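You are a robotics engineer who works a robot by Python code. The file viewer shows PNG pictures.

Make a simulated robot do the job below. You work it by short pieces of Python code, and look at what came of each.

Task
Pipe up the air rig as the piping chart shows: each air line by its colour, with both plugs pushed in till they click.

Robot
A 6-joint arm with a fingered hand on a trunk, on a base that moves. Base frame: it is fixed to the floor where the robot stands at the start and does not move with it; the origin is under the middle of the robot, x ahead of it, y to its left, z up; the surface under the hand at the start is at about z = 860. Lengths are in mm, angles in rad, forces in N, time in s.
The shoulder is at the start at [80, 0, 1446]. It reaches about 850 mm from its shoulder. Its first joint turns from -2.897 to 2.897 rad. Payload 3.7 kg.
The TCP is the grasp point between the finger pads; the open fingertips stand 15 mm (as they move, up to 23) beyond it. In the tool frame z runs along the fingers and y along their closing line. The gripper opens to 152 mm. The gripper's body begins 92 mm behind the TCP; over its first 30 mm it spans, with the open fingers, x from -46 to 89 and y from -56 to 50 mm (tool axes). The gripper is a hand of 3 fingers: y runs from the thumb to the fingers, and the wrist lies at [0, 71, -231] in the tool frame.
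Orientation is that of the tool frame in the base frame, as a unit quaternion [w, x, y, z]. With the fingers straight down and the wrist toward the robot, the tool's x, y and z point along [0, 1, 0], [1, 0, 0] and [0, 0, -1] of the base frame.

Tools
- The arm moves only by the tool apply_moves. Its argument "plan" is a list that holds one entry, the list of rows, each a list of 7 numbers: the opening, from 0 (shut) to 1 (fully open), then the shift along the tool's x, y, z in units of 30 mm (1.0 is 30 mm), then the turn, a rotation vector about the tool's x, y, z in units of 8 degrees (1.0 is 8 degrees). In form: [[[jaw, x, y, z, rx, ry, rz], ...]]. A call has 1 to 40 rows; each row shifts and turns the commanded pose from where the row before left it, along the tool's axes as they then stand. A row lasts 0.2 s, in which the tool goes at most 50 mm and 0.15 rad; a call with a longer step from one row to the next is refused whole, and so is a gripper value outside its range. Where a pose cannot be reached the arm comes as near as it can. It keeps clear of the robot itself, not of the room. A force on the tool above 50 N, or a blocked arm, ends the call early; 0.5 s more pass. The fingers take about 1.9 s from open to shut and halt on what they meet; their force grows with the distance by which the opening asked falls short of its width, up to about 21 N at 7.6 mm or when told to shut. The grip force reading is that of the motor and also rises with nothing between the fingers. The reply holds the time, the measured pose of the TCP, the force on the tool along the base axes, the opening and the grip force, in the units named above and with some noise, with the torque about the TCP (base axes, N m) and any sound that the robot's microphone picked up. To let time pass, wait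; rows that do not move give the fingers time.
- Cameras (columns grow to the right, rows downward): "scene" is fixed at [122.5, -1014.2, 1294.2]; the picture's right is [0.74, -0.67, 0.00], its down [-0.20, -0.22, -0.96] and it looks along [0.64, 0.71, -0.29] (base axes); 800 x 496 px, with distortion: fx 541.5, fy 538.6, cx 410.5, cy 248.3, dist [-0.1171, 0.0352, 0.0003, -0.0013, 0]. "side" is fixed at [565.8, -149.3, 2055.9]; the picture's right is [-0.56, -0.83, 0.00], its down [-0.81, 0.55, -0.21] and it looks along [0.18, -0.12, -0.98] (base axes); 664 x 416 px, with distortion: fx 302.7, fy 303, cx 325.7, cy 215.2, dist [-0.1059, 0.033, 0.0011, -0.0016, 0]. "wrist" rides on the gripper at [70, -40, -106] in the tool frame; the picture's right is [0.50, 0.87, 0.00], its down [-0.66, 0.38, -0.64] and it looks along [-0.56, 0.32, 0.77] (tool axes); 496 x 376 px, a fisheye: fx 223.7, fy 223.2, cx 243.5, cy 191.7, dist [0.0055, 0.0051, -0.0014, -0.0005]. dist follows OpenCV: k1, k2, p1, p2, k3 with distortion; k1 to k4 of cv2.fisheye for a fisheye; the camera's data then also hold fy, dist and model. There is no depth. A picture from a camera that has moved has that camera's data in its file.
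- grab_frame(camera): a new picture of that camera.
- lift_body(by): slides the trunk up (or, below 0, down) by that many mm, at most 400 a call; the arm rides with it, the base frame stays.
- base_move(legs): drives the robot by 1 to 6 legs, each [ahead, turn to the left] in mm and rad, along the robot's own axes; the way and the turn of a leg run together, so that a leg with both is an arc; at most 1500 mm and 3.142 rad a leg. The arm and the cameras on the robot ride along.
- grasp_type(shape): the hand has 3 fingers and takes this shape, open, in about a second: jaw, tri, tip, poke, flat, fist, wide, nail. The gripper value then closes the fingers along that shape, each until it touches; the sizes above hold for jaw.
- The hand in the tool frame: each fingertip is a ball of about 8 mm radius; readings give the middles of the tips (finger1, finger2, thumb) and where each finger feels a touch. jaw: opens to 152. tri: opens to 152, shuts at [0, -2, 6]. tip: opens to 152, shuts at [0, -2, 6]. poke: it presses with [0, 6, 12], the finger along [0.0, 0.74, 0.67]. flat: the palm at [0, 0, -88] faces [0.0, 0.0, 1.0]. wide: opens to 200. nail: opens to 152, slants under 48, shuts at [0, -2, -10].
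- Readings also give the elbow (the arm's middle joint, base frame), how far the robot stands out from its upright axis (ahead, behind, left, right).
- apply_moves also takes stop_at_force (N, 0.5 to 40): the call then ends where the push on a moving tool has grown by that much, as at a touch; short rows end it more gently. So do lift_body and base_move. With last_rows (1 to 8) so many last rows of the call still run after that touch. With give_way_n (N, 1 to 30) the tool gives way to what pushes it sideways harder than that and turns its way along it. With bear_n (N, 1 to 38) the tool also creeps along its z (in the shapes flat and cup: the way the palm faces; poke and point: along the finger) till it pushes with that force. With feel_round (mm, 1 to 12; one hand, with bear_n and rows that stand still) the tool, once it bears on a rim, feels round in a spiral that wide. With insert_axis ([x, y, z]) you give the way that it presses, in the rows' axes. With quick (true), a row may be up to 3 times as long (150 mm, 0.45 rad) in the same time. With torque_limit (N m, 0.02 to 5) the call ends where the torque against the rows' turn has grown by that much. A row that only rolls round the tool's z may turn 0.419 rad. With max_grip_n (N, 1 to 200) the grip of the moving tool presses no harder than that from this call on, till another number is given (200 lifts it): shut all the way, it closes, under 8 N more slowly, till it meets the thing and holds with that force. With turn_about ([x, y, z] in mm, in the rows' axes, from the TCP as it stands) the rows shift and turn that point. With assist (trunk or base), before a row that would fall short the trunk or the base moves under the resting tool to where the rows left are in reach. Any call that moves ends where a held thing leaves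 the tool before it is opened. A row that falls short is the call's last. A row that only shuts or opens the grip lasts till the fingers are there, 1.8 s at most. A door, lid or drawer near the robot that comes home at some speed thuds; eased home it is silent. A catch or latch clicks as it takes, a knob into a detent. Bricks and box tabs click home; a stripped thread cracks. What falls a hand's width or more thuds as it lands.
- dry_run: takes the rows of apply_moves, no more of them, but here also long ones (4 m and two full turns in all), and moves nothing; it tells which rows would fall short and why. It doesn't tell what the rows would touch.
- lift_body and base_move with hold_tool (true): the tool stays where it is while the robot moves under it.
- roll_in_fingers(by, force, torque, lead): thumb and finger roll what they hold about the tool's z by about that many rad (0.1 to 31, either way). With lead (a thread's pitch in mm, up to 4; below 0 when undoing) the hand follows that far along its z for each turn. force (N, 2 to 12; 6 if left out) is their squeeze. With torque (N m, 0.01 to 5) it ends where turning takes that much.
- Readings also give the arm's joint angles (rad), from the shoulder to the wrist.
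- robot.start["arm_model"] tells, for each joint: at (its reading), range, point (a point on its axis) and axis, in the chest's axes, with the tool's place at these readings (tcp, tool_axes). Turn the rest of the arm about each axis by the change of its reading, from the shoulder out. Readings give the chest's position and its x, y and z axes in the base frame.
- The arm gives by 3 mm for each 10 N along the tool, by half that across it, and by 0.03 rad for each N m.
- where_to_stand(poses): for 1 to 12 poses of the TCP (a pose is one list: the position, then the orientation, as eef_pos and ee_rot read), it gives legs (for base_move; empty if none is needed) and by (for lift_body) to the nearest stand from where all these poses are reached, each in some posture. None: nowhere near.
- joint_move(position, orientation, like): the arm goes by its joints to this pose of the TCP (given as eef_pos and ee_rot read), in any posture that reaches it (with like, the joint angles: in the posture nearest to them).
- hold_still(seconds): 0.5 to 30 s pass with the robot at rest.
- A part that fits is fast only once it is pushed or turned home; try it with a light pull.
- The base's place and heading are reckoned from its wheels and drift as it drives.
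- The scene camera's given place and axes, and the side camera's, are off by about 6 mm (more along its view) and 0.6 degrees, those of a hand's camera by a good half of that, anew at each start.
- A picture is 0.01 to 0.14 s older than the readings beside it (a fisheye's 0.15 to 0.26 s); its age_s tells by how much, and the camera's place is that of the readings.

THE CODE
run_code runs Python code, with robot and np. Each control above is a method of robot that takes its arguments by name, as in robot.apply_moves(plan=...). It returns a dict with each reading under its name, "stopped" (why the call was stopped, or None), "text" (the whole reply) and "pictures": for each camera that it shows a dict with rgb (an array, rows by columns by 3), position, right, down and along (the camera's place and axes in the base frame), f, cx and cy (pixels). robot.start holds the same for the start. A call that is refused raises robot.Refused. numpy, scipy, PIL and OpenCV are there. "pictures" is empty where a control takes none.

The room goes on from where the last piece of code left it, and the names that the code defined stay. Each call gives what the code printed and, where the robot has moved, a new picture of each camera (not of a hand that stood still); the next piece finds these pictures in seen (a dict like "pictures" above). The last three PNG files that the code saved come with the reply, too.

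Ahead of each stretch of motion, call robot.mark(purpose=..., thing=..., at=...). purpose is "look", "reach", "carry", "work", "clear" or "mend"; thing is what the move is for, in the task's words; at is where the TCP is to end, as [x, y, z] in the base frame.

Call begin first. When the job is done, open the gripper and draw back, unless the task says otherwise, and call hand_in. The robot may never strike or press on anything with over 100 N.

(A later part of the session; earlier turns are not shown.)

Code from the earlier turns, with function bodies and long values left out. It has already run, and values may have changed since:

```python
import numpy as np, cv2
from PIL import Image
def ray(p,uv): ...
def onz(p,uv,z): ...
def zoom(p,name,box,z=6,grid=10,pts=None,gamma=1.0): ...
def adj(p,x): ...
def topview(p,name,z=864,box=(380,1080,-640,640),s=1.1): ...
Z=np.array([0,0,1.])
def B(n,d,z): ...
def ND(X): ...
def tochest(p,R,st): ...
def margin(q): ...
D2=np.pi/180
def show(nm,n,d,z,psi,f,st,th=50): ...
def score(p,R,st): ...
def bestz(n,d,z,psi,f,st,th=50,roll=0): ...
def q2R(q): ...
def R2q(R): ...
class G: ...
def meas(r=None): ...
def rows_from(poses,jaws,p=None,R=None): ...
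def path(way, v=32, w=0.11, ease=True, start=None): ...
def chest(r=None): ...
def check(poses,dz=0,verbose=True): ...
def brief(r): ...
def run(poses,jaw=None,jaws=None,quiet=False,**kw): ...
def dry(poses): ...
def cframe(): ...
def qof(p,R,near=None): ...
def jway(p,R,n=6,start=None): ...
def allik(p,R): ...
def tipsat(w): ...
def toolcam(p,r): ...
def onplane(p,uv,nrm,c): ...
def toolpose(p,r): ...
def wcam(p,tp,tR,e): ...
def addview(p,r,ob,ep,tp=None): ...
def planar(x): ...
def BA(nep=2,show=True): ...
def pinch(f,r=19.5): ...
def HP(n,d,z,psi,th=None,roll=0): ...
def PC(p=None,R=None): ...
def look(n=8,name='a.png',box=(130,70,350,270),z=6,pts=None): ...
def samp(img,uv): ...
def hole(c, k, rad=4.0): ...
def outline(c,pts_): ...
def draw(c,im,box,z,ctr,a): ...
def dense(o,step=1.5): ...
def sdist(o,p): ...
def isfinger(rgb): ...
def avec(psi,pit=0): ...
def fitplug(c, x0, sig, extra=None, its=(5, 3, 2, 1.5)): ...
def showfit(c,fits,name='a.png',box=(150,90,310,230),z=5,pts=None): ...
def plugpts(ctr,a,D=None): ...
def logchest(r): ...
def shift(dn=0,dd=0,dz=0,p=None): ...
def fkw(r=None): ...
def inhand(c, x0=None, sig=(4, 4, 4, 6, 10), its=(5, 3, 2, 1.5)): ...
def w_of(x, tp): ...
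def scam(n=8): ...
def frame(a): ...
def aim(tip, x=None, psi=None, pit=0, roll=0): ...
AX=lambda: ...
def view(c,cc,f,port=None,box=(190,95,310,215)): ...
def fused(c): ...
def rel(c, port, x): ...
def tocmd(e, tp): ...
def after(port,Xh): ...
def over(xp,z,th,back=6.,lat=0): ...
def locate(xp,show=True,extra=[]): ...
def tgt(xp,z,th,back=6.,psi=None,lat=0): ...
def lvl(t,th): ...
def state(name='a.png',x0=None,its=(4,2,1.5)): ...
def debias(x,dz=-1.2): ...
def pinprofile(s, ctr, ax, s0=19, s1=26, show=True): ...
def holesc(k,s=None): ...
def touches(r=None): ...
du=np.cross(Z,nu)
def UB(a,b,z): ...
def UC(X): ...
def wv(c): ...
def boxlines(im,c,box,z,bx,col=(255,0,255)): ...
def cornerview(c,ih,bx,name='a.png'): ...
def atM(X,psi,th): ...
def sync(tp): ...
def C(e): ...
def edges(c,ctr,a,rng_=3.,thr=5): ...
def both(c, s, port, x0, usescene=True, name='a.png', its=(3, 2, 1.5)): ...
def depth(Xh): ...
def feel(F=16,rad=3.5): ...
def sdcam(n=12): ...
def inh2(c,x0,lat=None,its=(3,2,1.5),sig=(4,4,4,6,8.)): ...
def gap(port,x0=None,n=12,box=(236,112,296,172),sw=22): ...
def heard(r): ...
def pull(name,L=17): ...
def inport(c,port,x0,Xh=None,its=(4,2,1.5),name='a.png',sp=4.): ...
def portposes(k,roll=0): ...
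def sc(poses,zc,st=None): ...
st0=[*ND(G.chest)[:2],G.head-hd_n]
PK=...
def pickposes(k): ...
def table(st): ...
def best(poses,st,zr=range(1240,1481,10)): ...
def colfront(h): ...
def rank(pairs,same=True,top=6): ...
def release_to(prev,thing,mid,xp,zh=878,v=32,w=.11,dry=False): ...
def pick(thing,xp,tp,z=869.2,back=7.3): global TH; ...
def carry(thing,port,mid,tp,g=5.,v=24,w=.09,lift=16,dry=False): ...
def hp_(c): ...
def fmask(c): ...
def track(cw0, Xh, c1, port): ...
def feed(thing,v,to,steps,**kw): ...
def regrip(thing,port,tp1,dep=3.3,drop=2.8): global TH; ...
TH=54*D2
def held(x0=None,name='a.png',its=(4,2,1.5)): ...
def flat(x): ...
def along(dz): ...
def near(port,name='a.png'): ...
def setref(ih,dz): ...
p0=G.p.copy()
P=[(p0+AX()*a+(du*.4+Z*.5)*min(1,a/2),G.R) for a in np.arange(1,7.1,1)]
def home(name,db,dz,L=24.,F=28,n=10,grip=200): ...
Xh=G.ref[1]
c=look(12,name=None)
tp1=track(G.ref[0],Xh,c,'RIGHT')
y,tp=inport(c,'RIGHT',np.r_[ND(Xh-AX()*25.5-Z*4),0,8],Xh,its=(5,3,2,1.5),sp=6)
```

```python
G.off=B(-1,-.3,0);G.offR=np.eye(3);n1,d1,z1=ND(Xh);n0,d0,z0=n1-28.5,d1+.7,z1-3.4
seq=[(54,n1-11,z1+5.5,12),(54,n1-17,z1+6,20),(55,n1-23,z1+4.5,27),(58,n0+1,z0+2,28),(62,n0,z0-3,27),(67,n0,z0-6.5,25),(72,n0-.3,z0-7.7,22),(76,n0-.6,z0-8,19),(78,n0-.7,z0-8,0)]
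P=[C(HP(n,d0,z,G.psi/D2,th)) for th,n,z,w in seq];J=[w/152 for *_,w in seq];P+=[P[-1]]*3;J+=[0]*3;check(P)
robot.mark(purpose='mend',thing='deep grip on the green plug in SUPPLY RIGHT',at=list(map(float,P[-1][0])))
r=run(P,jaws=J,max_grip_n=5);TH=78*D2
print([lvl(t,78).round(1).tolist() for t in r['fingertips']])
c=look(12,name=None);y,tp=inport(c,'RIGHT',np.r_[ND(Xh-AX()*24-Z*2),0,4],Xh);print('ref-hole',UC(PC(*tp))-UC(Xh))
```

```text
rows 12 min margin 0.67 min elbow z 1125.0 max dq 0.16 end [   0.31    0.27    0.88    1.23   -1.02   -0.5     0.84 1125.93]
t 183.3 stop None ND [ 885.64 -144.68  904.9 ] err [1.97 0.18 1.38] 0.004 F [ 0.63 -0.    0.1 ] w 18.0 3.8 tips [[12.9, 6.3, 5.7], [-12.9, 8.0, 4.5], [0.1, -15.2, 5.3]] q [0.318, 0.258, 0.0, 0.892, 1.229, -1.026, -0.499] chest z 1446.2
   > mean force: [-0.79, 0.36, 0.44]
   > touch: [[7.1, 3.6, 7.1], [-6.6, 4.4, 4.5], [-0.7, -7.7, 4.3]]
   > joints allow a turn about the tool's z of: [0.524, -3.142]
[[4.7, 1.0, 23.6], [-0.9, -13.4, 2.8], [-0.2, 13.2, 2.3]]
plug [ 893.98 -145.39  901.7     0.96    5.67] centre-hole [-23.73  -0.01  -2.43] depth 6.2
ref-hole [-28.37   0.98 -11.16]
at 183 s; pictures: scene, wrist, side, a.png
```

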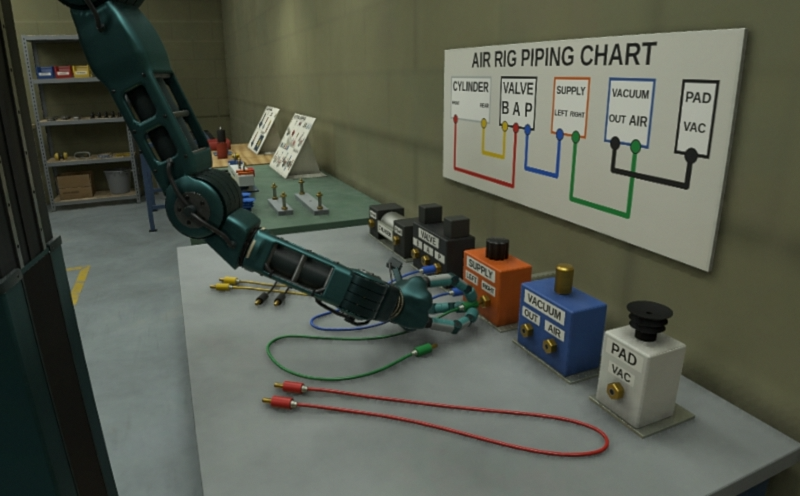

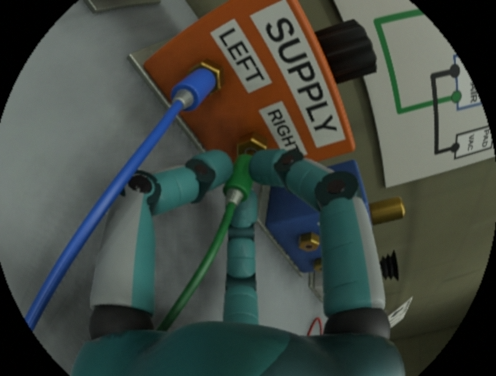

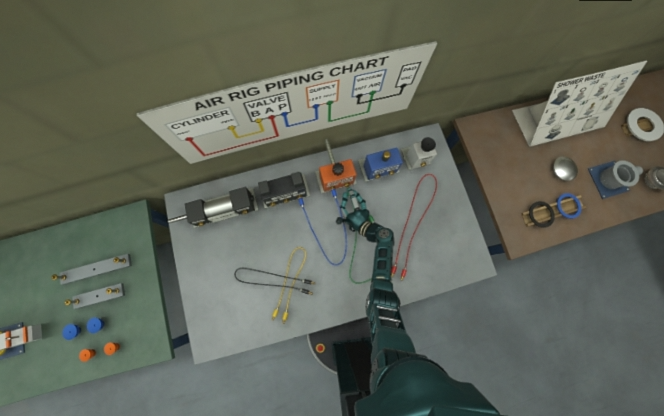

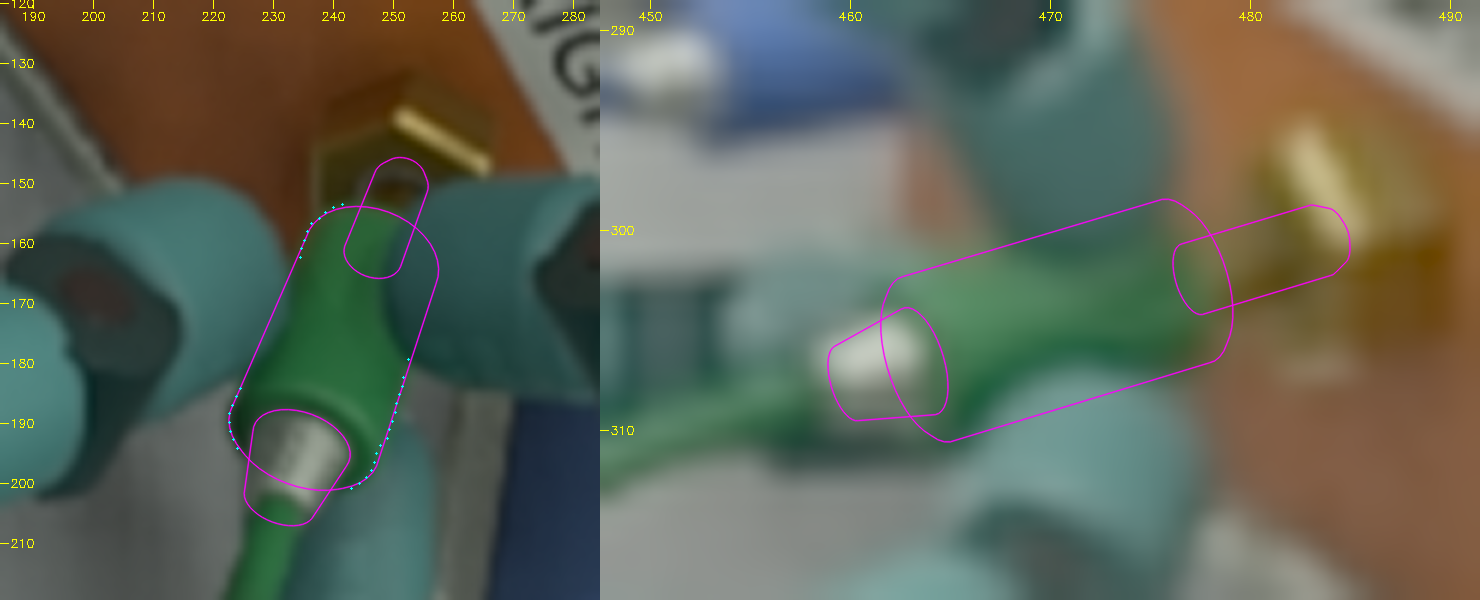

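```python
r=home('green plug into SUPPLY RIGHT',0,2.7,L=23.5,F=28)
if heard(r) and not r['stopped']:r=pull('the green plug in SUPPLY RIGHT',19)
c=look(8,name=None);y,tp=inport(c,'RIGHT',np.r_[ND(Xh-AX()*14.5),0,0],Xh,sp=2)
```

```text
push: stop None [] F [-24.64  -2.88   3.1 ] moved [ 9.27 -0.05  0.5 ] cmd-meas [12.26 -0.11  0.82] w 19.1 21.1 [[2.6, 0.2, 22.3], [-2.4, -11.6, 3.5], [-1.5, 11.6, 4.0]]
plug [ 902.54 -143.85  903.27   -0.38    1.9 ] centre-hole [-15.16   1.48  -0.87] depth 14.9
at 186 s; pictures: scene, wrist, side, a.png
```

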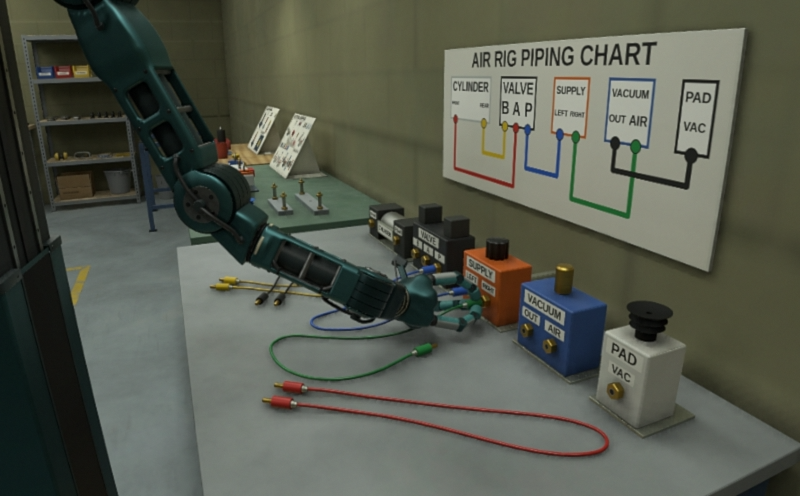

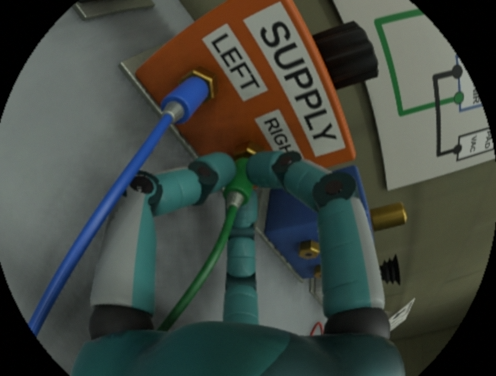

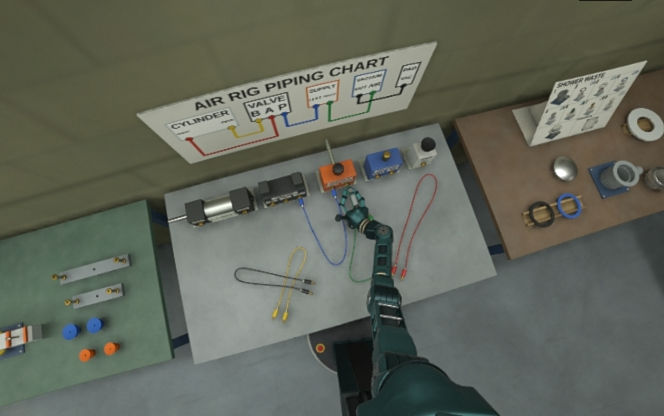

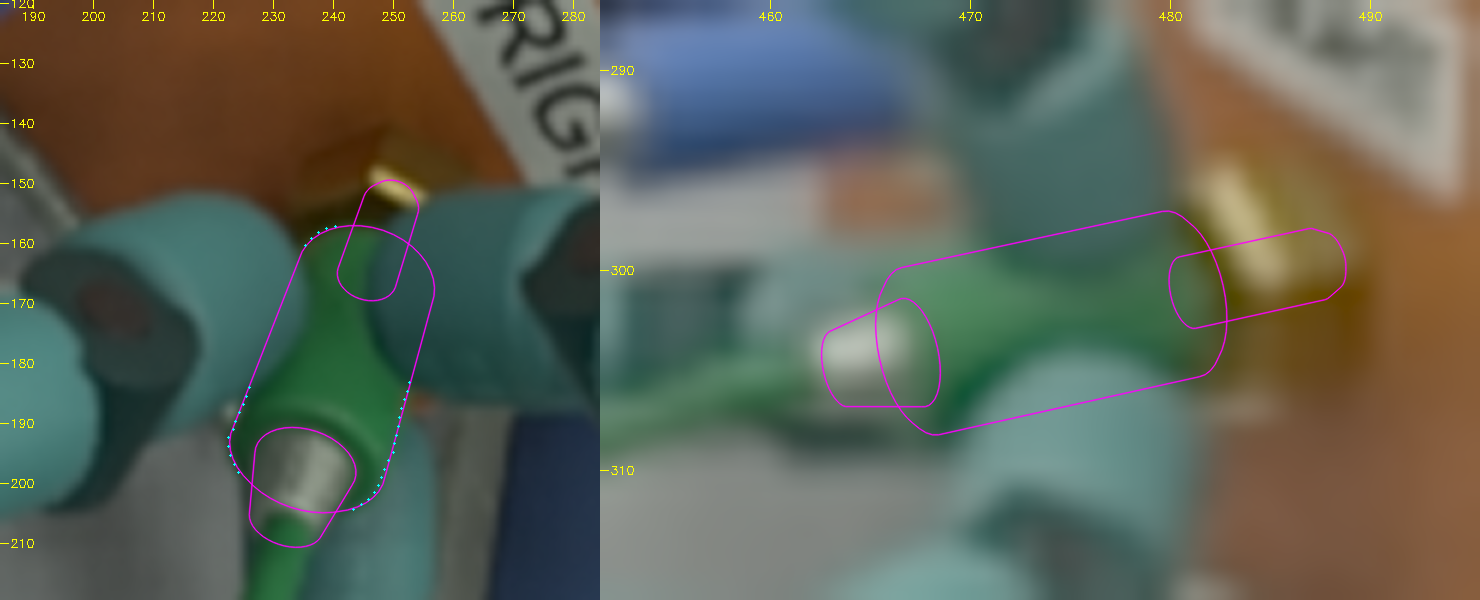

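```python
def more(L=6,db=0,dz=0,F=12):
    p0=G.p.copy();m0=meas()[0]
    r=run([(p0+AX()*s_+(du*db+Z*dz)*min(1,s_/3),G.R) for s_ in np.linspace(0,L,5)[1:]],stop_at_force=F,quiet=True)
    print('push: stop',r['stopped'],heard(r),'F',ND(np.array(r['force'])),'moved',UC(meas()[0])-UC(m0),'cmd-meas',UC(G.p)-UC(meas()[0]));return r
r=more(6,-.6,.6)
if heard(r) and not r['stopped']:r=pull('the green plug in SUPPLY RIGHT',22)
c=look(8,name=None);y,tp=inport(c,'RIGHT',np.r_[ND(Xh-AX()*14.5),0,0],Xh,sp=2)
```

```text
push: stop None ['heard: snap'] F [-26.1   -2.94   4.9 ] moved [5.38 0.9  1.3 ] cmd-meas [12.87 -1.61  0.12]
pull: None [] F [ 7.11 -0.81 -1.6 ] ['mean force: [5.47, -2.86, -0.7]'] moved [-2.03 -0.23  0.2 ]
plug [ 904.42 -145.34  904.33    0.63   -0.38] centre-hole [-13.29  -0.03   0.19] depth 16.8
at 189 s; pictures: scene, wrist, side, a.png
```

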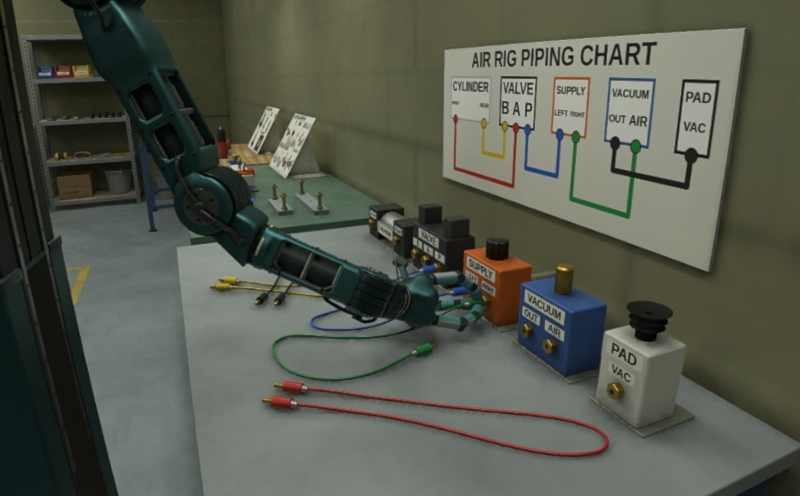

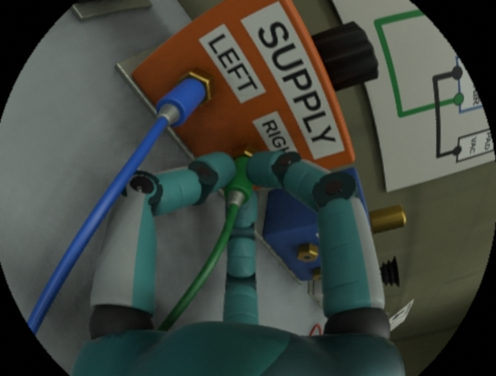

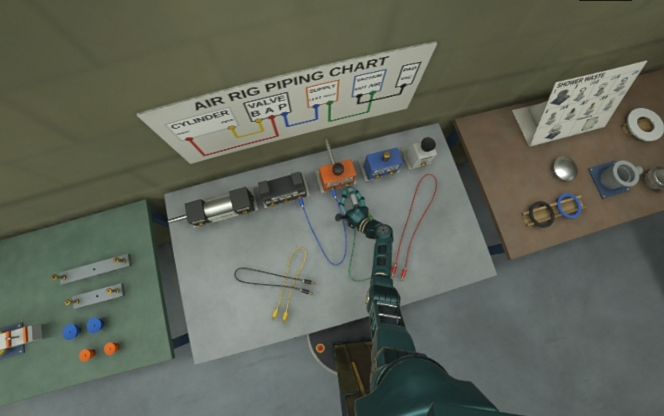

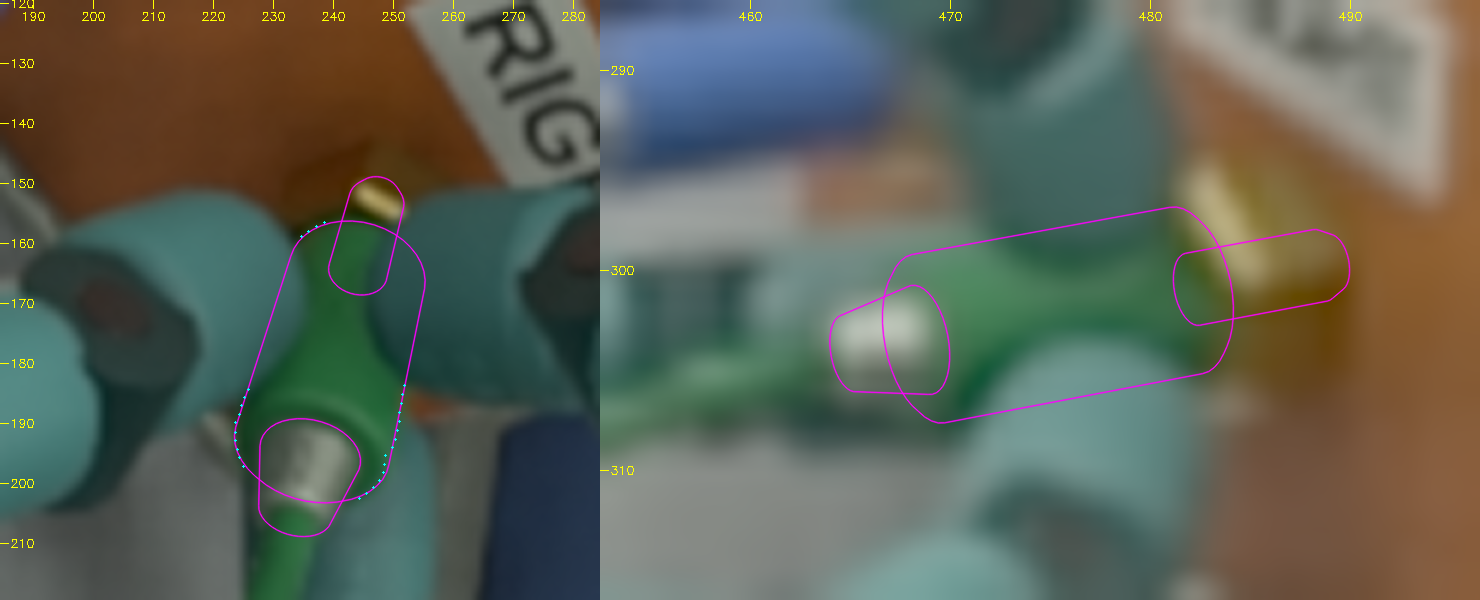

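```python
def portposes(k,th=50):
    n,d,z=ND(G.X[k]);return [HP(n-31,d,z+2,0,th),HP(n-29,d,z-11,0,78),HP(n-6,d,z-9,0,78)]
def pickposes(k,th=48):
    n,d,h=PK[k];return [tgt([n,d,0,h],867,th,6.5)]
s=scam();sd=sdcam()
f=fitplug(s,[762,-217,G.zp,10,0],np.array([8,8,.05,10,.05]),its=(4,3,2,1.5,1.));print(f[0],f[2]);PK['gR']=tuple(f[0][[0,1,3]])
Image.fromarray(showfit(s,[f],None,(395,330,455,370),12)).save('b.png')
topview(sd,'a.png',z=867,box=(400,1000,-560,560),s=1.2)
zs=list(range(1280,1481,20));table(st0)
```

```text
[ 768.84 -210.9   866.93   -7.08   -0.  ] [0.74 0.46 0.05 1.87 0.05]
       [1280, 1300, 1320, 1340, 1360, 1380, 1400, 1420, 1440, 1460, 1480]
 RIGHT -0.03  0.17  0.25  0.30  0.35  0.41  0.46  0.38  0.27  0.12 -1.00
   AIR  0.11  0.16  0.21  0.15 -0.05 -1.00 -1.00 -1.00 -1.00 -1.00 -1.00
   OUT  0.10  0.14  0.19  0.24  0.29  0.22  0.07 -1.00 -1.00 -1.00 -1.00
   VAC -1.00 -1.00 -1.00 -1.00 -1.00 -1.00 -1.00 -1.00 -1.00 -1.00 -1.00
     A -0.08  0.12  0.32  0.52  0.68  0.61  0.54  0.46  0.37  0.25  0.08
     B -0.04  0.16  0.36  0.56  0.62  0.56  0.48  0.39  0.29  0.14 -1.00
  REAR  0.17  0.37  0.54  0.47  0.40  0.31  0.19  0.00 -1.00 -1.00 -1.00
 FRONT -1.00 -1.00 -1.00 -1.00 -1.00 -1.00 -1.00 -1.00 -1.00 -1.00 -1.00
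    gL -0.06  0.06  0.12  0.17  0.23  0.28  0.34  0.40  0.45  0.51  0.58
    gR -0.03  0.08  0.14  0.19  0.24  0.30  0.36  0.41  0.47  0.53  0.57
    kF -0.14 -0.09 -0.04  0.01  0.07  0.12  0.18  0.25  0.32  0.33  0.21
    kN -0.21 -0.16 -0.11 -0.06 -0.01  0.05  0.11  0.18  0.25  0.32  0.25
    rL -0.31 -0.26 -0.21 -0.16 -0.10 -0.04  0.02  0.09  0.17  0.26  0.17
    rR -0.25 -0.20 -0.15 -0.10 -0.04  0.02  0.08  0.15  0.22  0.29  0.17
    yR -0.74 -0.67 -0.61 -0.54 -0.47 -0.39 -0.32 -0.24 -0.15 -0.06  0.04
    yL -0.67 -0.60 -0.53 -0.46 -0.39 -0.32 -0.24 -0.15 -0.06  0.06  0.05
at 189 s; pictures: b.png, a.png
```

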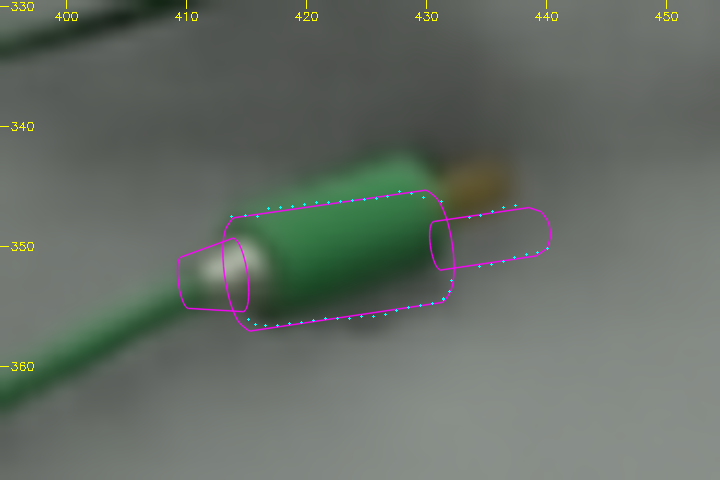

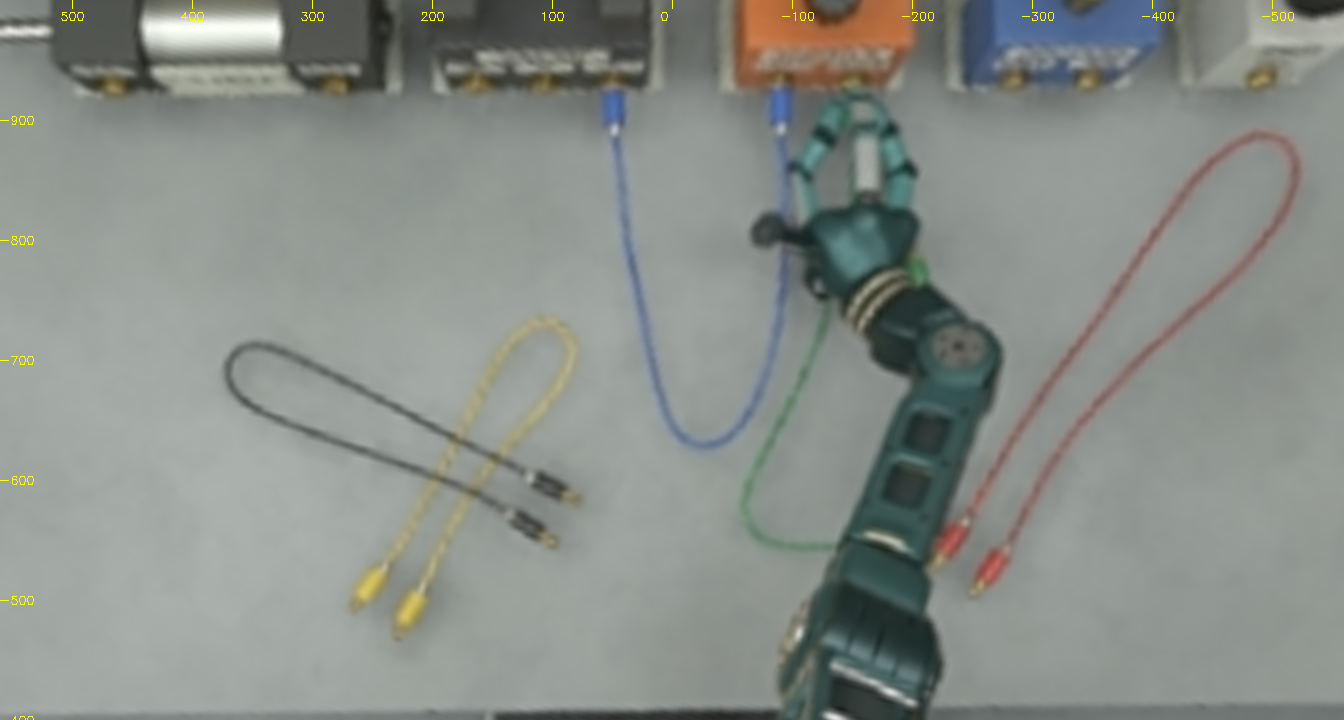

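```python
f=fitplug(s,[768.5,-205.5,G.zp,9,0],np.array([4,4,.05,6,.05]),its=(2,1.5,1.));print(f[0]);PK['gR']=tuple(f[0][[0,1,3]])
items=['AIR','OUT','VAC','A','B','REAR','FRONT','gR','kF','kN','rL','rR','yR','yL']
PP={k:(portposes(k) if k in G.X else pickposes(k)) for k in items}
ZR=np.arange(1220,1481,20);TAB={}
for h in(-60,-35,-8,20,45):
    for n in(200,240,280,320,360,400):
        if n+colfront(h*D2)>385:continue
        for d in range(-260,341,50):
            st=[n,d,h*D2];TAB[n,d,h]={k:np.array([sc(P_,z,st) for z in ZR]) for k,P_ in PP.items()}
def show(group,top=5):
    o=sorted(((min(T[k].max() for k in group),key) for key,T in TAB.items()),reverse=True)[:top];print(group)
    for v,key in o:print('   %.2f'%v,key,{k:(round(float(TAB[key][k].max()),2),int(ZR[TAB[key][k].argmax()])) for k in group})
show(items,3);show(['AIR','OUT','VAC','gR','kF','kN']);show(['A','B','REAR','FRONT','rL','rR','yR','yL']);show(['AIR','OUT','VAC','gR','kF','kN','rL','rR','A','FRONT'])
for n in(280,320,360,400):print(n,{k:(round(float(TAB[n,-60,-8][k].max()),2),int(ZR[TAB[n,-60,-8][k].argmax()])) for k in items})
```

```text
[ 770.34 -206.25  866.93   12.67    0.  ]
['AIR', 'OUT', 'VAC', 'A', 'B', 'REAR', 'FRONT', 'gR', 'kF', 'kN', 'rL', 'rR', 'yR', 'yL']
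   0.07 (400, -110, -8) {'AIR': (0.25, 1440), 'OUT': (0.36, 1460), 'VAC': (0.08, 1360), 'A': (0.74, 1400), 'B': (0.73, 1380), 'REAR': (0.58, 1340), 'FRONT': (0.07, 1220), 'gR': (0.25, 1480), 'kF': (0.22, 1460), 'kN': (0.19, 1460), 'rL': (0.18, 1480), 'rR': (0.26, 1480), 'yR': (0.15, 1300), 'yL': (0.2, 1300)}
   0.06 (320, -60, -8) {'AIR': (0.22, 1380), 'OUT': (0.31, 1400), 'VAC': (0.06, 1220), 'A': (0.7, 1380), 'B': (0.7, 1360), 'REAR': (0.54, 1340), 'FRONT': (0.17, 1220), 'gR': (0.32, 1480), 'kF': (0.31, 1460), 'kN': (0.28, 1480), 'rL': (0.26, 1480), 'rR': (0.32, 1480), 'yR': (0.2, 1320), 'yL': (0.25, 1320)}
   0.05 (360, -110, 20) {'AIR': (0.23, 1400), 'OUT': (0.3, 1420), 'VAC': (0.05, 1280), 'A': (0.74, 1380), 'B': (0.7, 1380), 'REAR': (0.6, 1340), 'FRONT': (0.23, 1220), 'gR': (0.27, 1480), 'kF': (0.3, 1480), 'kN': (0.28, 1480), 'rL': (0.23, 1480), 'rR': (0.3, 1480), 'yR': (0.15, 1320), 'yL': (0.2, 1320)}
['AIR', 'OUT', 'VAC', 'gR', 'kF', 'kN']
   0.18 (240, -110, -35) {'AIR': (0.32, 1320), 'OUT': (0.39, 1340), 'VAC': (0.19, 1220), 'gR': (0.51, 1460), 'kF': (0.18, 1320), 'kN': (0.19, 1340)}
   0.18 (320, -110, -35) {'AIR': (0.35, 1400), 'OUT': (0.42, 1420), 'VAC': (0.18, 1320), 'gR': (0.45, 1480), 'kF': (0.19, 1400), 'kN': (0.19, 1400)}
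   0.16 (280, -210, 45) {'AIR': (0.35, 1360), 'OUT': (0.42, 1380), 'VAC': (0.18, 1260), 'gR': (0.52, 1480), 'kF': (0.21, 1360), 'kN': (0.16, 1360)}
   0.16 (280, -160, 20) {'AIR': (0.3, 1360), 'OUT': (0.38, 1380), 'VAC': (0.16, 1260), 'gR': (0.46, 1480), 'kF': (0.22, 1400), 'kN': (0.22, 1400)}
   0.16 (280, -110, -35) {'AIR': (0.33, 1360), 'OUT': (0.41, 1380), 'VAC': (0.17, 1280), 'gR': (0.51, 1480), 'kF': (0.2, 1360), 'kN': (0.16, 1380)}
['A', 'B', 'REAR', 'FRONT', 'rL', 'rR', 'yR', 'yL']
   0.22 (280, -60, 20) {'A': (0.65, 1360), 'B': (0.64, 1360), 'REAR': (0.53, 1320), 'FRONT': (0.22, 1220), 'rL': (0.22, 1440), 'rR': (0.28, 1440), 'yR': (0.22, 1320), 'yL': (0.28, 1320)}
   0.21 (360, 90, 20) {'A': (0.59, 1440), 'B': (0.64, 1420), 'REAR': (0.74, 1400), 'FRONT': (0.6, 1340), 'rL': (0.3, 1380), 'rR': (0.25, 1360), 'yR': (0.26, 1480), 'yL': (0.21, 1480)}
   0.20 (280, -60, 45) {'A': (0.63, 1360), 'B': (0.61, 1360), 'REAR': (0.52, 1320), 'FRONT': (0.3, 1220), 'rL': (0.23, 1420), 'rR': (0.22, 1400), 'yR': (0.2, 1320), 'yL': (0.3, 1320)}
   0.20 (280, -10, -8) {'A': (0.64, 1380), 'B': (0.66, 1360), 'REAR': (0.55, 1340), 'FRONT': (0.31, 1220), 'rL': (0.25, 1440), 'rR': (0.29, 1440), 'yR': (0.2, 1320), 'yL': (0.28, 1320)}
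   0.19 (320, -110, 45) {'A': (0.66, 1360), 'B': (0.67, 1360), 'REAR': (0.52, 1340), 'FRONT': (0.19, 1220), 'rL': (0.27, 1480), 'rR': (0.29, 1460), 'yR': (0.22, 1320), 'yL': (0.27, 1320)}
['AIR', 'OUT', 'VAC', 'gR', 'kF', 'kN', 'rL', 'rR', 'A', 'FRONT']
   0.07 (400, -110, -8) {'AIR': (0.25, 1440), 'OUT': (0.36, 1460), 'VAC': (0.08, 1360), 'gR': (0.25, 1480), 'kF': (0.22, 1460), 'kN': (0.19, 1460), 'rL': (0.18, 1480), 'rR': (0.26, 1480), 'A': (0.74, 1400), 'FRONT': (0.07, 1220)}
   0.06 (320, -60, -8) {'AIR': (0.22, 1380), 'OUT': (0.31, 1400), 'VAC': (0.06, 1220), 'gR': (0.32, 1480), 'kF': (0.31, 1460), 'kN': (0.28, 1480), 'rL': (0.26, 1480), 'rR': (0.32, 1480), 'A': (0.7, 1380), 'FRONT': (0.17, 1220)}
   0.05 (360, -110, 20) {'AIR': (0.23, 1400), 'OUT': (0.3, 1420), 'VAC': (0.05, 1280), 'gR': (0.27, 1480), 'kF': (0.3, 1480), 'kN': (0.28, 1480), 'rL': (0.23, 1480), 'rR': (0.3, 1480), 'A': (0.74, 1380), 'FRONT': (0.23, 1220)}
   0.02 (360, -60, -8) {'AIR': (0.22, 1400), 'OUT': (0.28, 1420), 'VAC': (0.02, 1260), 'gR': (0.25, 1480), 'kF': (0.31, 1480), 'kN': (0.26, 1480), 'rL': (0.25, 1480), 'rR': (0.32, 1480), 'A': (0.73, 1380), 'FRONT': (0.32, 1220)}
   0.02 (320, -110, 20) {'AIR': (0.25, 1380), 'OUT': (0.32, 1400), 'VAC': (0.09, 1240), 'gR': (0.34, 1480), 'kF': (0.31, 1460), 'kN': (0.28, 1460), 'rL': (0.24, 1480), 'rR': (0.29, 1480), 'A': (0.69, 1360), 'FRONT': (0.02, 1220)}
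280 {'AIR': (0.25, 1340), 'OUT': (0.29, 1380), 'VAC': (-9.0, 1220), 'A': (0.66, 1360), 'B': (0.6, 1360), 'REAR': (0.49, 1320), 'FRONT': (-9.0, 1220), 'gR': (0.4, 1480), 'kF': (0.33, 1440), 'kN': (0.28, 1460), 'rL': (0.24, 1480), 'rR': (0.26, 1460), 'yR': (0.26, 1320), 'yL': (0.27, 1320)}
320 {'AIR': (0.22, 1380), 'OUT': (0.31, 1400), 'VAC': (0.06, 1220), 'A': (0.7, 1380), 'B': (0.7, 1360), 'REAR': (0.54, 1340), 'FRONT': (0.17, 1220), 'gR': (0.32, 1480), 'kF': (0.31, 1460), 'kN': (0.28, 1480), 'rL': (0.26, 1480), 'rR': (0.32, 1480), 'yR': (0.2, 1320), 'yL': (0.25, 1320)}
360 {'AIR': (0.22, 1400), 'OUT': (0.28, 1420), 'VAC': (0.02, 1260), 'A': (0.73, 1380), 'B': (0.73, 1380), 'REAR': (0.62, 1340), 'FRONT': (0.32, 1220), 'gR': (0.25, 1480), 'kF': (0.31, 1480), 'kN': (0.26, 1480), 'rL': (0.25, 1480), 'rR': (0.32, 1480), 'yR': (0.14, 1320), 'yL': (0.19, 1320)}
400 {'AIR': (0.19, 1420), 'OUT': (0.27, 1460), 'VAC': (0.01, 1300), 'A': (0.73, 1420), 'B': (0.74, 1400), 'REAR': (0.65, 1360), 'FRONT': (0.37, 1240), 'gR': (0.18, 1480), 'kF': (0.23, 1480), 'kN': (0.18, 1480), 'rL': (0.27, 1480), 'rR': (0.35, 1480), 'yR': (0.09, 1300), 'yL': (0.13, 1320)}
at 189 s; pictures: none, as the robot has not moved
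```

```python
PORTS=['LEFT','RIGHT','P','AIR','OUT','VAC','A','B','REAR','FRONT'];print(list(G.X))
PP={k:(portposes(k) if k in PORTS else pickposes(k)) for k in items}
for key in TAB:
    st=[key[0],key[1],key[2]*D2]
    for k in items:
        if k not in PORTS:TAB[key][k]=np.array([sc(PP[k],z,st) for z in ZR])
show(items,3);show(['AIR','OUT','VAC','gR','kF','kN']);show(['A','B','REAR','FRONT','rL','rR','yR','yL']);show(['AIR','OUT','VAC','gR','kF','kN','rL','rR','A','FRONT']);show(['B','REAR','yR','yL'])
for n in(200,240,280,320,360,400):print(n,{k:(round(float(TAB[n,-60,-8][k].max()),2),int(ZR[TAB[n,-60,-8][k].argmax()])) for k in items})
```

```text
['FRONT', 'REAR', 'B', 'A', 'P', 'LEFT', 'RIGHT', 'OUT', 'AIR', 'VAC', 'blueL', 'blueR', 'blackF', 'blackN', 'greenL', 'greenR', 'redL', 'redR', 'yR', 'yL']
['AIR', 'OUT', 'VAC', 'A', 'B', 'REAR', 'FRONT', 'gR', 'kF', 'kN', 'rL', 'rR', 'yR', 'yL']
   0.07 (400, -110, -8) {'AIR': (0.25, 1440), 'OUT': (0.36, 1460), 'VAC': (0.08, 1360), 'A': (0.74, 1400), 'B': (0.73, 1380), 'REAR': (0.58, 1340), 'FRONT': (0.07, 1220), 'gR': (0.25, 1480), 'kF': (0.22, 1460), 'kN': (0.19, 1460), 'rL': (0.18, 1480), 'rR': (0.26, 1480), 'yR': (0.08, 1480), 'yL': (0.18, 1480)}
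   0.02 (320, -60, -8) {'AIR': (0.22, 1380), 'OUT': (0.31, 1400), 'VAC': (0.06, 1220), 'A': (0.7, 1380), 'B': (0.7, 1360), 'REAR': (0.54, 1340), 'FRONT': (0.17, 1220), 'gR': (0.32, 1480), 'kF': (0.31, 1460), 'kN': (0.28, 1480), 'rL': (0.26, 1480), 'rR': (0.32, 1480), 'yR': (0.02, 1480), 'yL': (0.14, 1480)}
   0.02 (320, -110, 20) {'AIR': (0.25, 1380), 'OUT': (0.32, 1400), 'VAC': (0.09, 1240), 'A': (0.69, 1360), 'B': (0.68, 1360), 'REAR': (0.55, 1320), 'FRONT': (0.02, 1220), 'gR': (0.34, 1480), 'kF': (0.31, 1460), 'kN': (0.28, 1460), 'rL': (0.24, 1480), 'rR': (0.29, 1480), 'yR': (0.05, 1480), 'yL': (0.1, 1480)}
['AIR', 'OUT', 'VAC', 'gR', 'kF', 'kN']
   0.18 (240, -110, -35) {'AIR': (0.32, 1320), 'OUT': (0.39, 1340), 'VAC': (0.19, 1220), 'gR': (0.51, 1460), 'kF': (0.18, 1320), 'kN': (0.19, 1340)}
   0.18 (320, -110, -35) {'AIR': (0.35, 1400), 'OUT': (0.42, 1420), 'VAC': (0.18, 1320), 'gR': (0.45, 1480), 'kF': (0.19, 1400), 'kN': (0.19, 1400)}
   0.16 (280, -210, 45) {'AIR': (0.35, 1360), 'OUT': (0.42, 1380), 'VAC': (0.18, 1260), 'gR': (0.52, 1480), 'kF': (0.21, 1360), 'kN': (0.16, 1360)}
   0.16 (280, -160, 20) {'AIR': (0.3, 1360), 'OUT': (0.38, 1380), 'VAC': (0.16, 1260), 'gR': (0.46, 1480), 'kF': (0.22, 1400), 'kN': (0.22, 1400)}
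   0.16 (280, -110, -35) {'AIR': (0.33, 1360), 'OUT': (0.41, 1380), 'VAC': (0.17, 1280), 'gR': (0.51, 1480), 'kF': (0.2, 1360), 'kN': (0.16, 1380)}
['A', 'B', 'REAR', 'FRONT', 'rL', 'rR', 'yR', 'yL']
   0.08 (240, 40, -35) {'A': (0.61, 1340), 'B': (0.57, 1340), 'REAR': (0.46, 1320), 'FRONT': (0.11, 1220), 'rL': (0.16, 1400), 'rR': (0.19, 1380), 'yR': (0.08, 1480), 'yL': (0.11, 1460)}
   0.07 (400, -110, -8) {'A': (0.74, 1400), 'B': (0.73, 1380), 'REAR': (0.58, 1340), 'FRONT': (0.07, 1220), 'rL': (0.18, 1480), 'rR': (0.26, 1480), 'yR': (0.08, 1480), 'yL': (0.18, 1480)}
   0.07 (200, 40, 20) {'A': (0.51, 1320), 'B': (0.51, 1320), 'REAR': (0.48, 1320), 'FRONT': (0.27, 1220), 'rL': (0.1, 1280), 'rR': (0.1, 1260), 'yR': (0.08, 1480), 'yL': (0.07, 1460)}
   0.07 (240, -10, -8) {'A': (0.59, 1340), 'B': (0.6, 1340), 'REAR': (0.48, 1320), 'FRONT': (0.08, 1220), 'rL': (0.2, 1420), 'rR': (0.2, 1400), 'yR': (0.07, 1480), 'yL': (0.1, 1460)}
   0.06 (200, -10, 45) {'A': (0.5, 1320), 'B': (0.49, 1320), 'REAR': (0.43, 1300), 'FRONT': (0.06, 1220), 'rL': (0.09, 1280), 'rR': (0.08, 1280), 'yR': (0.06, 1480), 'yL': (0.07, 1440)}
['AIR', 'OUT', 'VAC', 'gR', 'kF', 'kN', 'rL', 'rR', 'A', 'FRONT']
   0.07 (400, -110, -8) {'AIR': (0.25, 1440), 'OUT': (0.36, 1460), 'VAC': (0.08, 1360), 'gR': (0.25, 1480), 'kF': (0.22, 1460), 'kN': (0.19, 1460), 'rL': (0.18, 1480), 'rR': (0.26, 1480), 'A': (0.74, 1400), 'FRONT': (0.07, 1220)}
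   0.06 (320, -60, -8) {'AIR': (0.22, 1380), 'OUT': (0.31, 1400), 'VAC': (0.06, 1220), 'gR': (0.32, 1480), 'kF': (0.31, 1460), 'kN': (0.28, 1480), 'rL': (0.26, 1480), 'rR': (0.32, 1480), 'A': (0.7, 1380), 'FRONT': (0.17, 1220)}
   0.05 (360, -110, 20) {'AIR': (0.23, 1400), 'OUT': (0.3, 1420), 'VAC': (0.05, 1280), 'gR': (0.27, 1480), 'kF': (0.3, 1480), 'kN': (0.28, 1480), 'rL': (0.23, 1480), 'rR': (0.3, 1480), 'A': (0.74, 1380), 'FRONT': (0.23, 1220)}
   0.02 (360, -60, -8) {'AIR': (0.22, 1400), 'OUT': (0.28, 1420), 'VAC': (0.02, 1260), 'gR': (0.25, 1480), 'kF': (0.31, 1480), 'kN': (0.26, 1480), 'rL': (0.25, 1480), 'rR': (0.32, 1480), 'A': (0.73, 1380), 'FRONT': (0.32, 1220)}
   0.02 (320, -110, 20) {'AIR': (0.25, 1380), 'OUT': (0.32, 1400), 'VAC': (0.09, 1240), 'gR': (0.34, 1480), 'kF': (0.31, 1460), 'kN': (0.28, 1460), 'rL': (0.24, 1480), 'rR': (0.29, 1480), 'A': (0.69, 1360), 'FRONT': (0.02, 1220)}
['B', 'REAR', 'yR', 'yL']
   0.27 (280, 340, 45) {'B': (0.27, 1340), 'REAR': (0.42, 1380), 'yR': (0.33, 1480), 'yL': (0.27, 1480)}
   0.25 (320, 340, 45) {'B': (0.25, 1380), 'REAR': (0.4, 1400), 'yR': (0.32, 1480), 'yL': (0.25, 1480)}
   0.24 (240, 340, 20) {'B': (0.29, 1320), 'REAR': (0.43, 1360), 'yR': (0.29, 1480), 'yL': (0.24, 1480)}
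   0.24 (240, 340, 45) {'B': (0.26, 1280), 'REAR': (0.4, 1340), 'yR': (0.29, 1460), 'yL': (0.24, 1460)}
   0.24 (240, 290, 45) {'B': (0.34, 1320), 'REAR': (0.44, 1360), 'yR': (0.27, 1480), 'yL': (0.24, 1480)}
200 {'AIR': (0.26, 1240), 'OUT': (0.3, 1280), 'VAC': (-9.0, 1220), 'A': (0.53, 1320), 'B': (0.45, 1320), 'REAR': (0.37, 1260), 'FRONT': (-9.0, 1220), 'gR': (0.36, 1420), 'kF': (0.32, 1380), 'kN': (0.3, 1400), 'rL': (0.12, 1400), 'rR': (0.15, 1420), 'yR': (0.06, 1440), 'yL': (-0.07, 1380)}
240 {'AIR': (0.24, 1300), 'OUT': (0.31, 1340), 'VAC': (-9.0, 1220), 'A': (0.61, 1340), 'B': (0.54, 1340), 'REAR': (0.41, 1300), 'FRONT': (-9.0, 1220), 'gR': (0.41, 1460), 'kF': (0.3, 1420), 'kN': (0.28, 1420), 'rL': (0.19, 1440), 'rR': (0.23, 1440), 'yR': (0.07, 1460), 'yL': (0.0, 1420)}
280 {'AIR': (0.25, 1340), 'OUT': (0.29, 1380), 'VAC': (-9.0, 1220), 'A': (0.66, 1360), 'B': (0.6, 1360), 'REAR': (0.49, 1320), 'FRONT': (-9.0, 1220), 'gR': (0.4, 1480), 'kF': (0.33, 1440), 'kN': (0.28, 1460), 'rL': (0.24, 1480), 'rR': (0.26, 1460), 'yR': (0.08, 1480), 'yL': (0.12, 1460)}
320 {'AIR': (0.22, 1380), 'OUT': (0.31, 1400), 'VAC': (0.06, 1220), 'A': (0.7, 1380), 'B': (0.7, 1360), 'REAR': (0.54, 1340), 'FRONT': (0.17, 1220), 'gR': (0.32, 1480), 'kF': (0.31, 1460), 'kN': (0.28, 1480), 'rL': (0.26, 1480), 'rR': (0.32, 1480), 'yR': (0.02, 1480), 'yL': (0.14, 1480)}
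360 {'AIR': (0.22, 1400), 'OUT': (0.28, 1420), 'VAC': (0.02, 1260), 'A': (0.73, 1380), 'B': (0.73, 1380), 'REAR': (0.62, 1340), 'FRONT': (0.32, 1220), 'gR': (0.25, 1480), 'kF': (0.31, 1480), 'kN': (0.26, 1480), 'rL': (0.25, 1480), 'rR': (0.32, 1480), 'yR': (-0.01, 1480), 'yL': (0.07, 1480)}
400 {'AIR': (0.19, 1420), 'OUT': (0.27, 1460), 'VAC': (0.01, 1300), 'A': (0.73, 1420), 'B': (0.74, 1400), 'REAR': (0.65, 1360), 'FRONT': (0.37, 1240), 'gR': (0.18, 1480), 'kF': (0.23, 1480), 'kN': (0.18, 1480), 'rL': (0.27, 1480), 'rR': (0.35, 1480), 'yR': (-0.0, 1480), 'yL': (0.05, 1480)}
at 189 s; pictures: none, as the robot has not moved
```

```python
ZR=np.arange(1240,1481,20)
for h1,h2 in((-35,-35),(-45,-45),(-45,-25),(-55,-30),(-65,-30),(-65,-20),(-75,-20)):
    for L in(80,110,140,170):
        n,d=st0[0]+L*np.cos(h1*D2),st0[1]+L*np.sin(h1*D2)
        if n+max(colfront(h1*D2),colfront(h2*D2))>398:continue
        st=[n,d,h2*D2];T={k:np.array([sc(PP[k],z,st) for z in ZR]) for k in('gR','AIR','kF','OUT','kN','VAC')}
        o=[]
        for a,b in(('gR','AIR'),('kF','OUT'),('kN','VAC')):m=np.minimum(T[a],T[b]);o.append((round(float(m.max()),2),int(ZR[m.argmax()])))
        print(h1,L,h2,np.round([n,d]),'clear',round(412-n-colfront(h1*D2)),o,'VAC',T['VAC'].max().round(2),ZR[T['VAC'].argmax()])
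```

```text
-35 80 -35 [345. -87.] clear 39 [(0.2, 1420), (0.22, 1420), (-0.11, 1340)] VAC 0.14 1320
-35 110 -35 [ 370. -104.] clear 15 [(0.25, 1440), (0.2, 1420), (-0.07, 1360)] VAC 0.14 1360
-45 80 -45 [336. -97.] clear 26 [(0.26, 1420), (0.22, 1400), (-0.04, 1340)] VAC 0.16 1320
-45 80 -25 [336. -97.] clear 26 [(0.2, 1420), (0.22, 1420), (-0.17, 1320)] VAC 0.13 1320
-55 80 -30 [ 325. -106.] clear 17 [(0.24, 1420), (0.2, 1400), (-0.06, 1340)] VAC 0.16 1320
at 189 s; pictures: none, as the robot has not moved
```

```python
def hline(c,uv):d=ND(ray(c,np.array(uv,float)));return ND(c['position'])[:2],d[:2]/np.linalg.norm(d[:2])
Rb=np.array([[np.cos(st0[2]),np.sin(st0[2])],[-np.sin(st0[2]),np.cos(st0[2])]])
for u1,u2 in(((62,262),(334,344)),((118,496),(340,392)),((60,238),(337,372))):
    (a,da),(b,db)=hline(s,u1),hline(sd,u2);t=np.linalg.solve(np.c_[da,-db],b-a);q=a+da*t[0];print(q,'in robot axes',Rb@(q-st0[:2]))
print('base disc edge',[Rb@(ND(onz(sd,np.array(u,float),230))[:2]-st0[:2]) for u in((307,335),(335,374),(396,330))])
print('column foot',[Rb@(ND(onz(sd,np.array(u,float),230))[:2]-st0[:2]) for u in((333,343.5),(358,341))])
```

```text
[225.61  79.26] in robot axes [-70.79 110.98]
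[227.76  81.52] in robot axes [-68.99 113.54]
[229.28  82.53] in robot axes [-67.63 114.76]
base disc edge [array([ -9.06, 259.42]), array([-242.17,  125.02]), array([ -46.35, -256.72])]
column foot [array([-73.87, 116.19]), array([-78.1, -28.5])]
at 189 s; pictures: none, as the robot has not moved
```

```python
st1=[st0[0]+95*np.cos(-45*D2),st0[1]+95*np.sin(-45*D2),-45*D2]
print(st1,{k:round(sc(PP[k],1446,st1),2) for k in('gR','AIR','OUT','kF','kN')})
def letgo(name):
    robot.mark(purpose='clear',thing=name,at=list(map(float,meas()[0]+B(-14,0,20))))
    r=run([(G.p,G.R)],jaw=25,quiet=True);tp=(fkw()[0]+meas()[0])/2;G.o=G.p-tp+AX()*3.5-Z*-.8;print('cmd-true',ND(G.p-tp),heard(r))
xp=np.array([770.3,-206.2,G.zp,12,0]);TH=52*D2
letgo('green plug in SUPPLY RIGHT')
way=[(G.p+B(-10,0,20),G.R)]+[(p+G.o,R) for p,R in[HP(842,-158,948,3,68),tgt(xp,920,52,8)]]
P=path(way,v=26);check(P)
robot.mark(purpose='reach',thing='second green plug',at=list(map(float,tgt(xp,867,52,6.5)[0])))
r=run(P,jaw=25)
r=robot.base_move(legs=[[0,float(-45*D2-st0[2])],[95,0]],hold_tool=True);G.r=r;print(r['text'])
```

```text
[np.float64(346.6177398650301), np.float64(-108.044885282377), -0.7853981633974483] {'gR': np.float64(0.34), 'AIR': np.float64(0.2), 'OUT': np.float64(0.37), 'kF': -9, 'kN': -9}
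cmd-true [-5.76 -0.98 -0.3 ] []
rows 10 min margin 0.14 min elbow z 1110.0 max dq 0.2 end [   0.62    0.18    1.47    0.74   -1.87   -0.07    0.14 1116.36]
t 192.3 stop None ND [ 764.21 -208.72  930.2 ] err [ 2.75 -0.17 -1.68] 0.003 F [ 0.25 -0.76  0.4 ] w 26.3 0.1 tips [[17.1, 8.9, 6.2], [-17.9, 9.7, 5.8], [0.0, -21.3, 5.8]] q [0.614, 0.185, 0.0, 1.456, 0.747, -1.855, -0.066] chest z 1445.8
   > joints allow a turn about the tool's z of: [2.967, -2.793]
t: 199.8
eef_pos: [662.0, -432.4, 929.7]
ee_rot: [0.133, 0.877, 0.187, 0.421]
force: [-0.8, -0.5, -0.6]
wrist_torque: [-0.01, -0.04, -0.03]
grip_width: 26.3
grip_force: 0.0
shape: jaw
fingertips: [[17.1, 8.9, 6.2], [-17.9, 9.7, 5.8], [0.0, -21.3, 5.8]]
joint angles: [-0.188, -0.126, 0.0, 1.817, 0.775, -1.763, 0.105]
elbow: [328.2, -274.6, 1101.7]
trunk travel left (down, up): [-806.0, 34.0]
robot x, y, heading: [293.1, -210.5, -1.074]
stands out: [402.0, 268.0, 304.0, 304.0]
chest position: [297.0, -209.3, 1444.8]
chest axes: [[0.4741, -0.8805, -0.0007], [0.8805, 0.4741, 0.0], [0.0003, -0.0006, 1.0]]
at 200 s; pictures: scene, wrist, side
```

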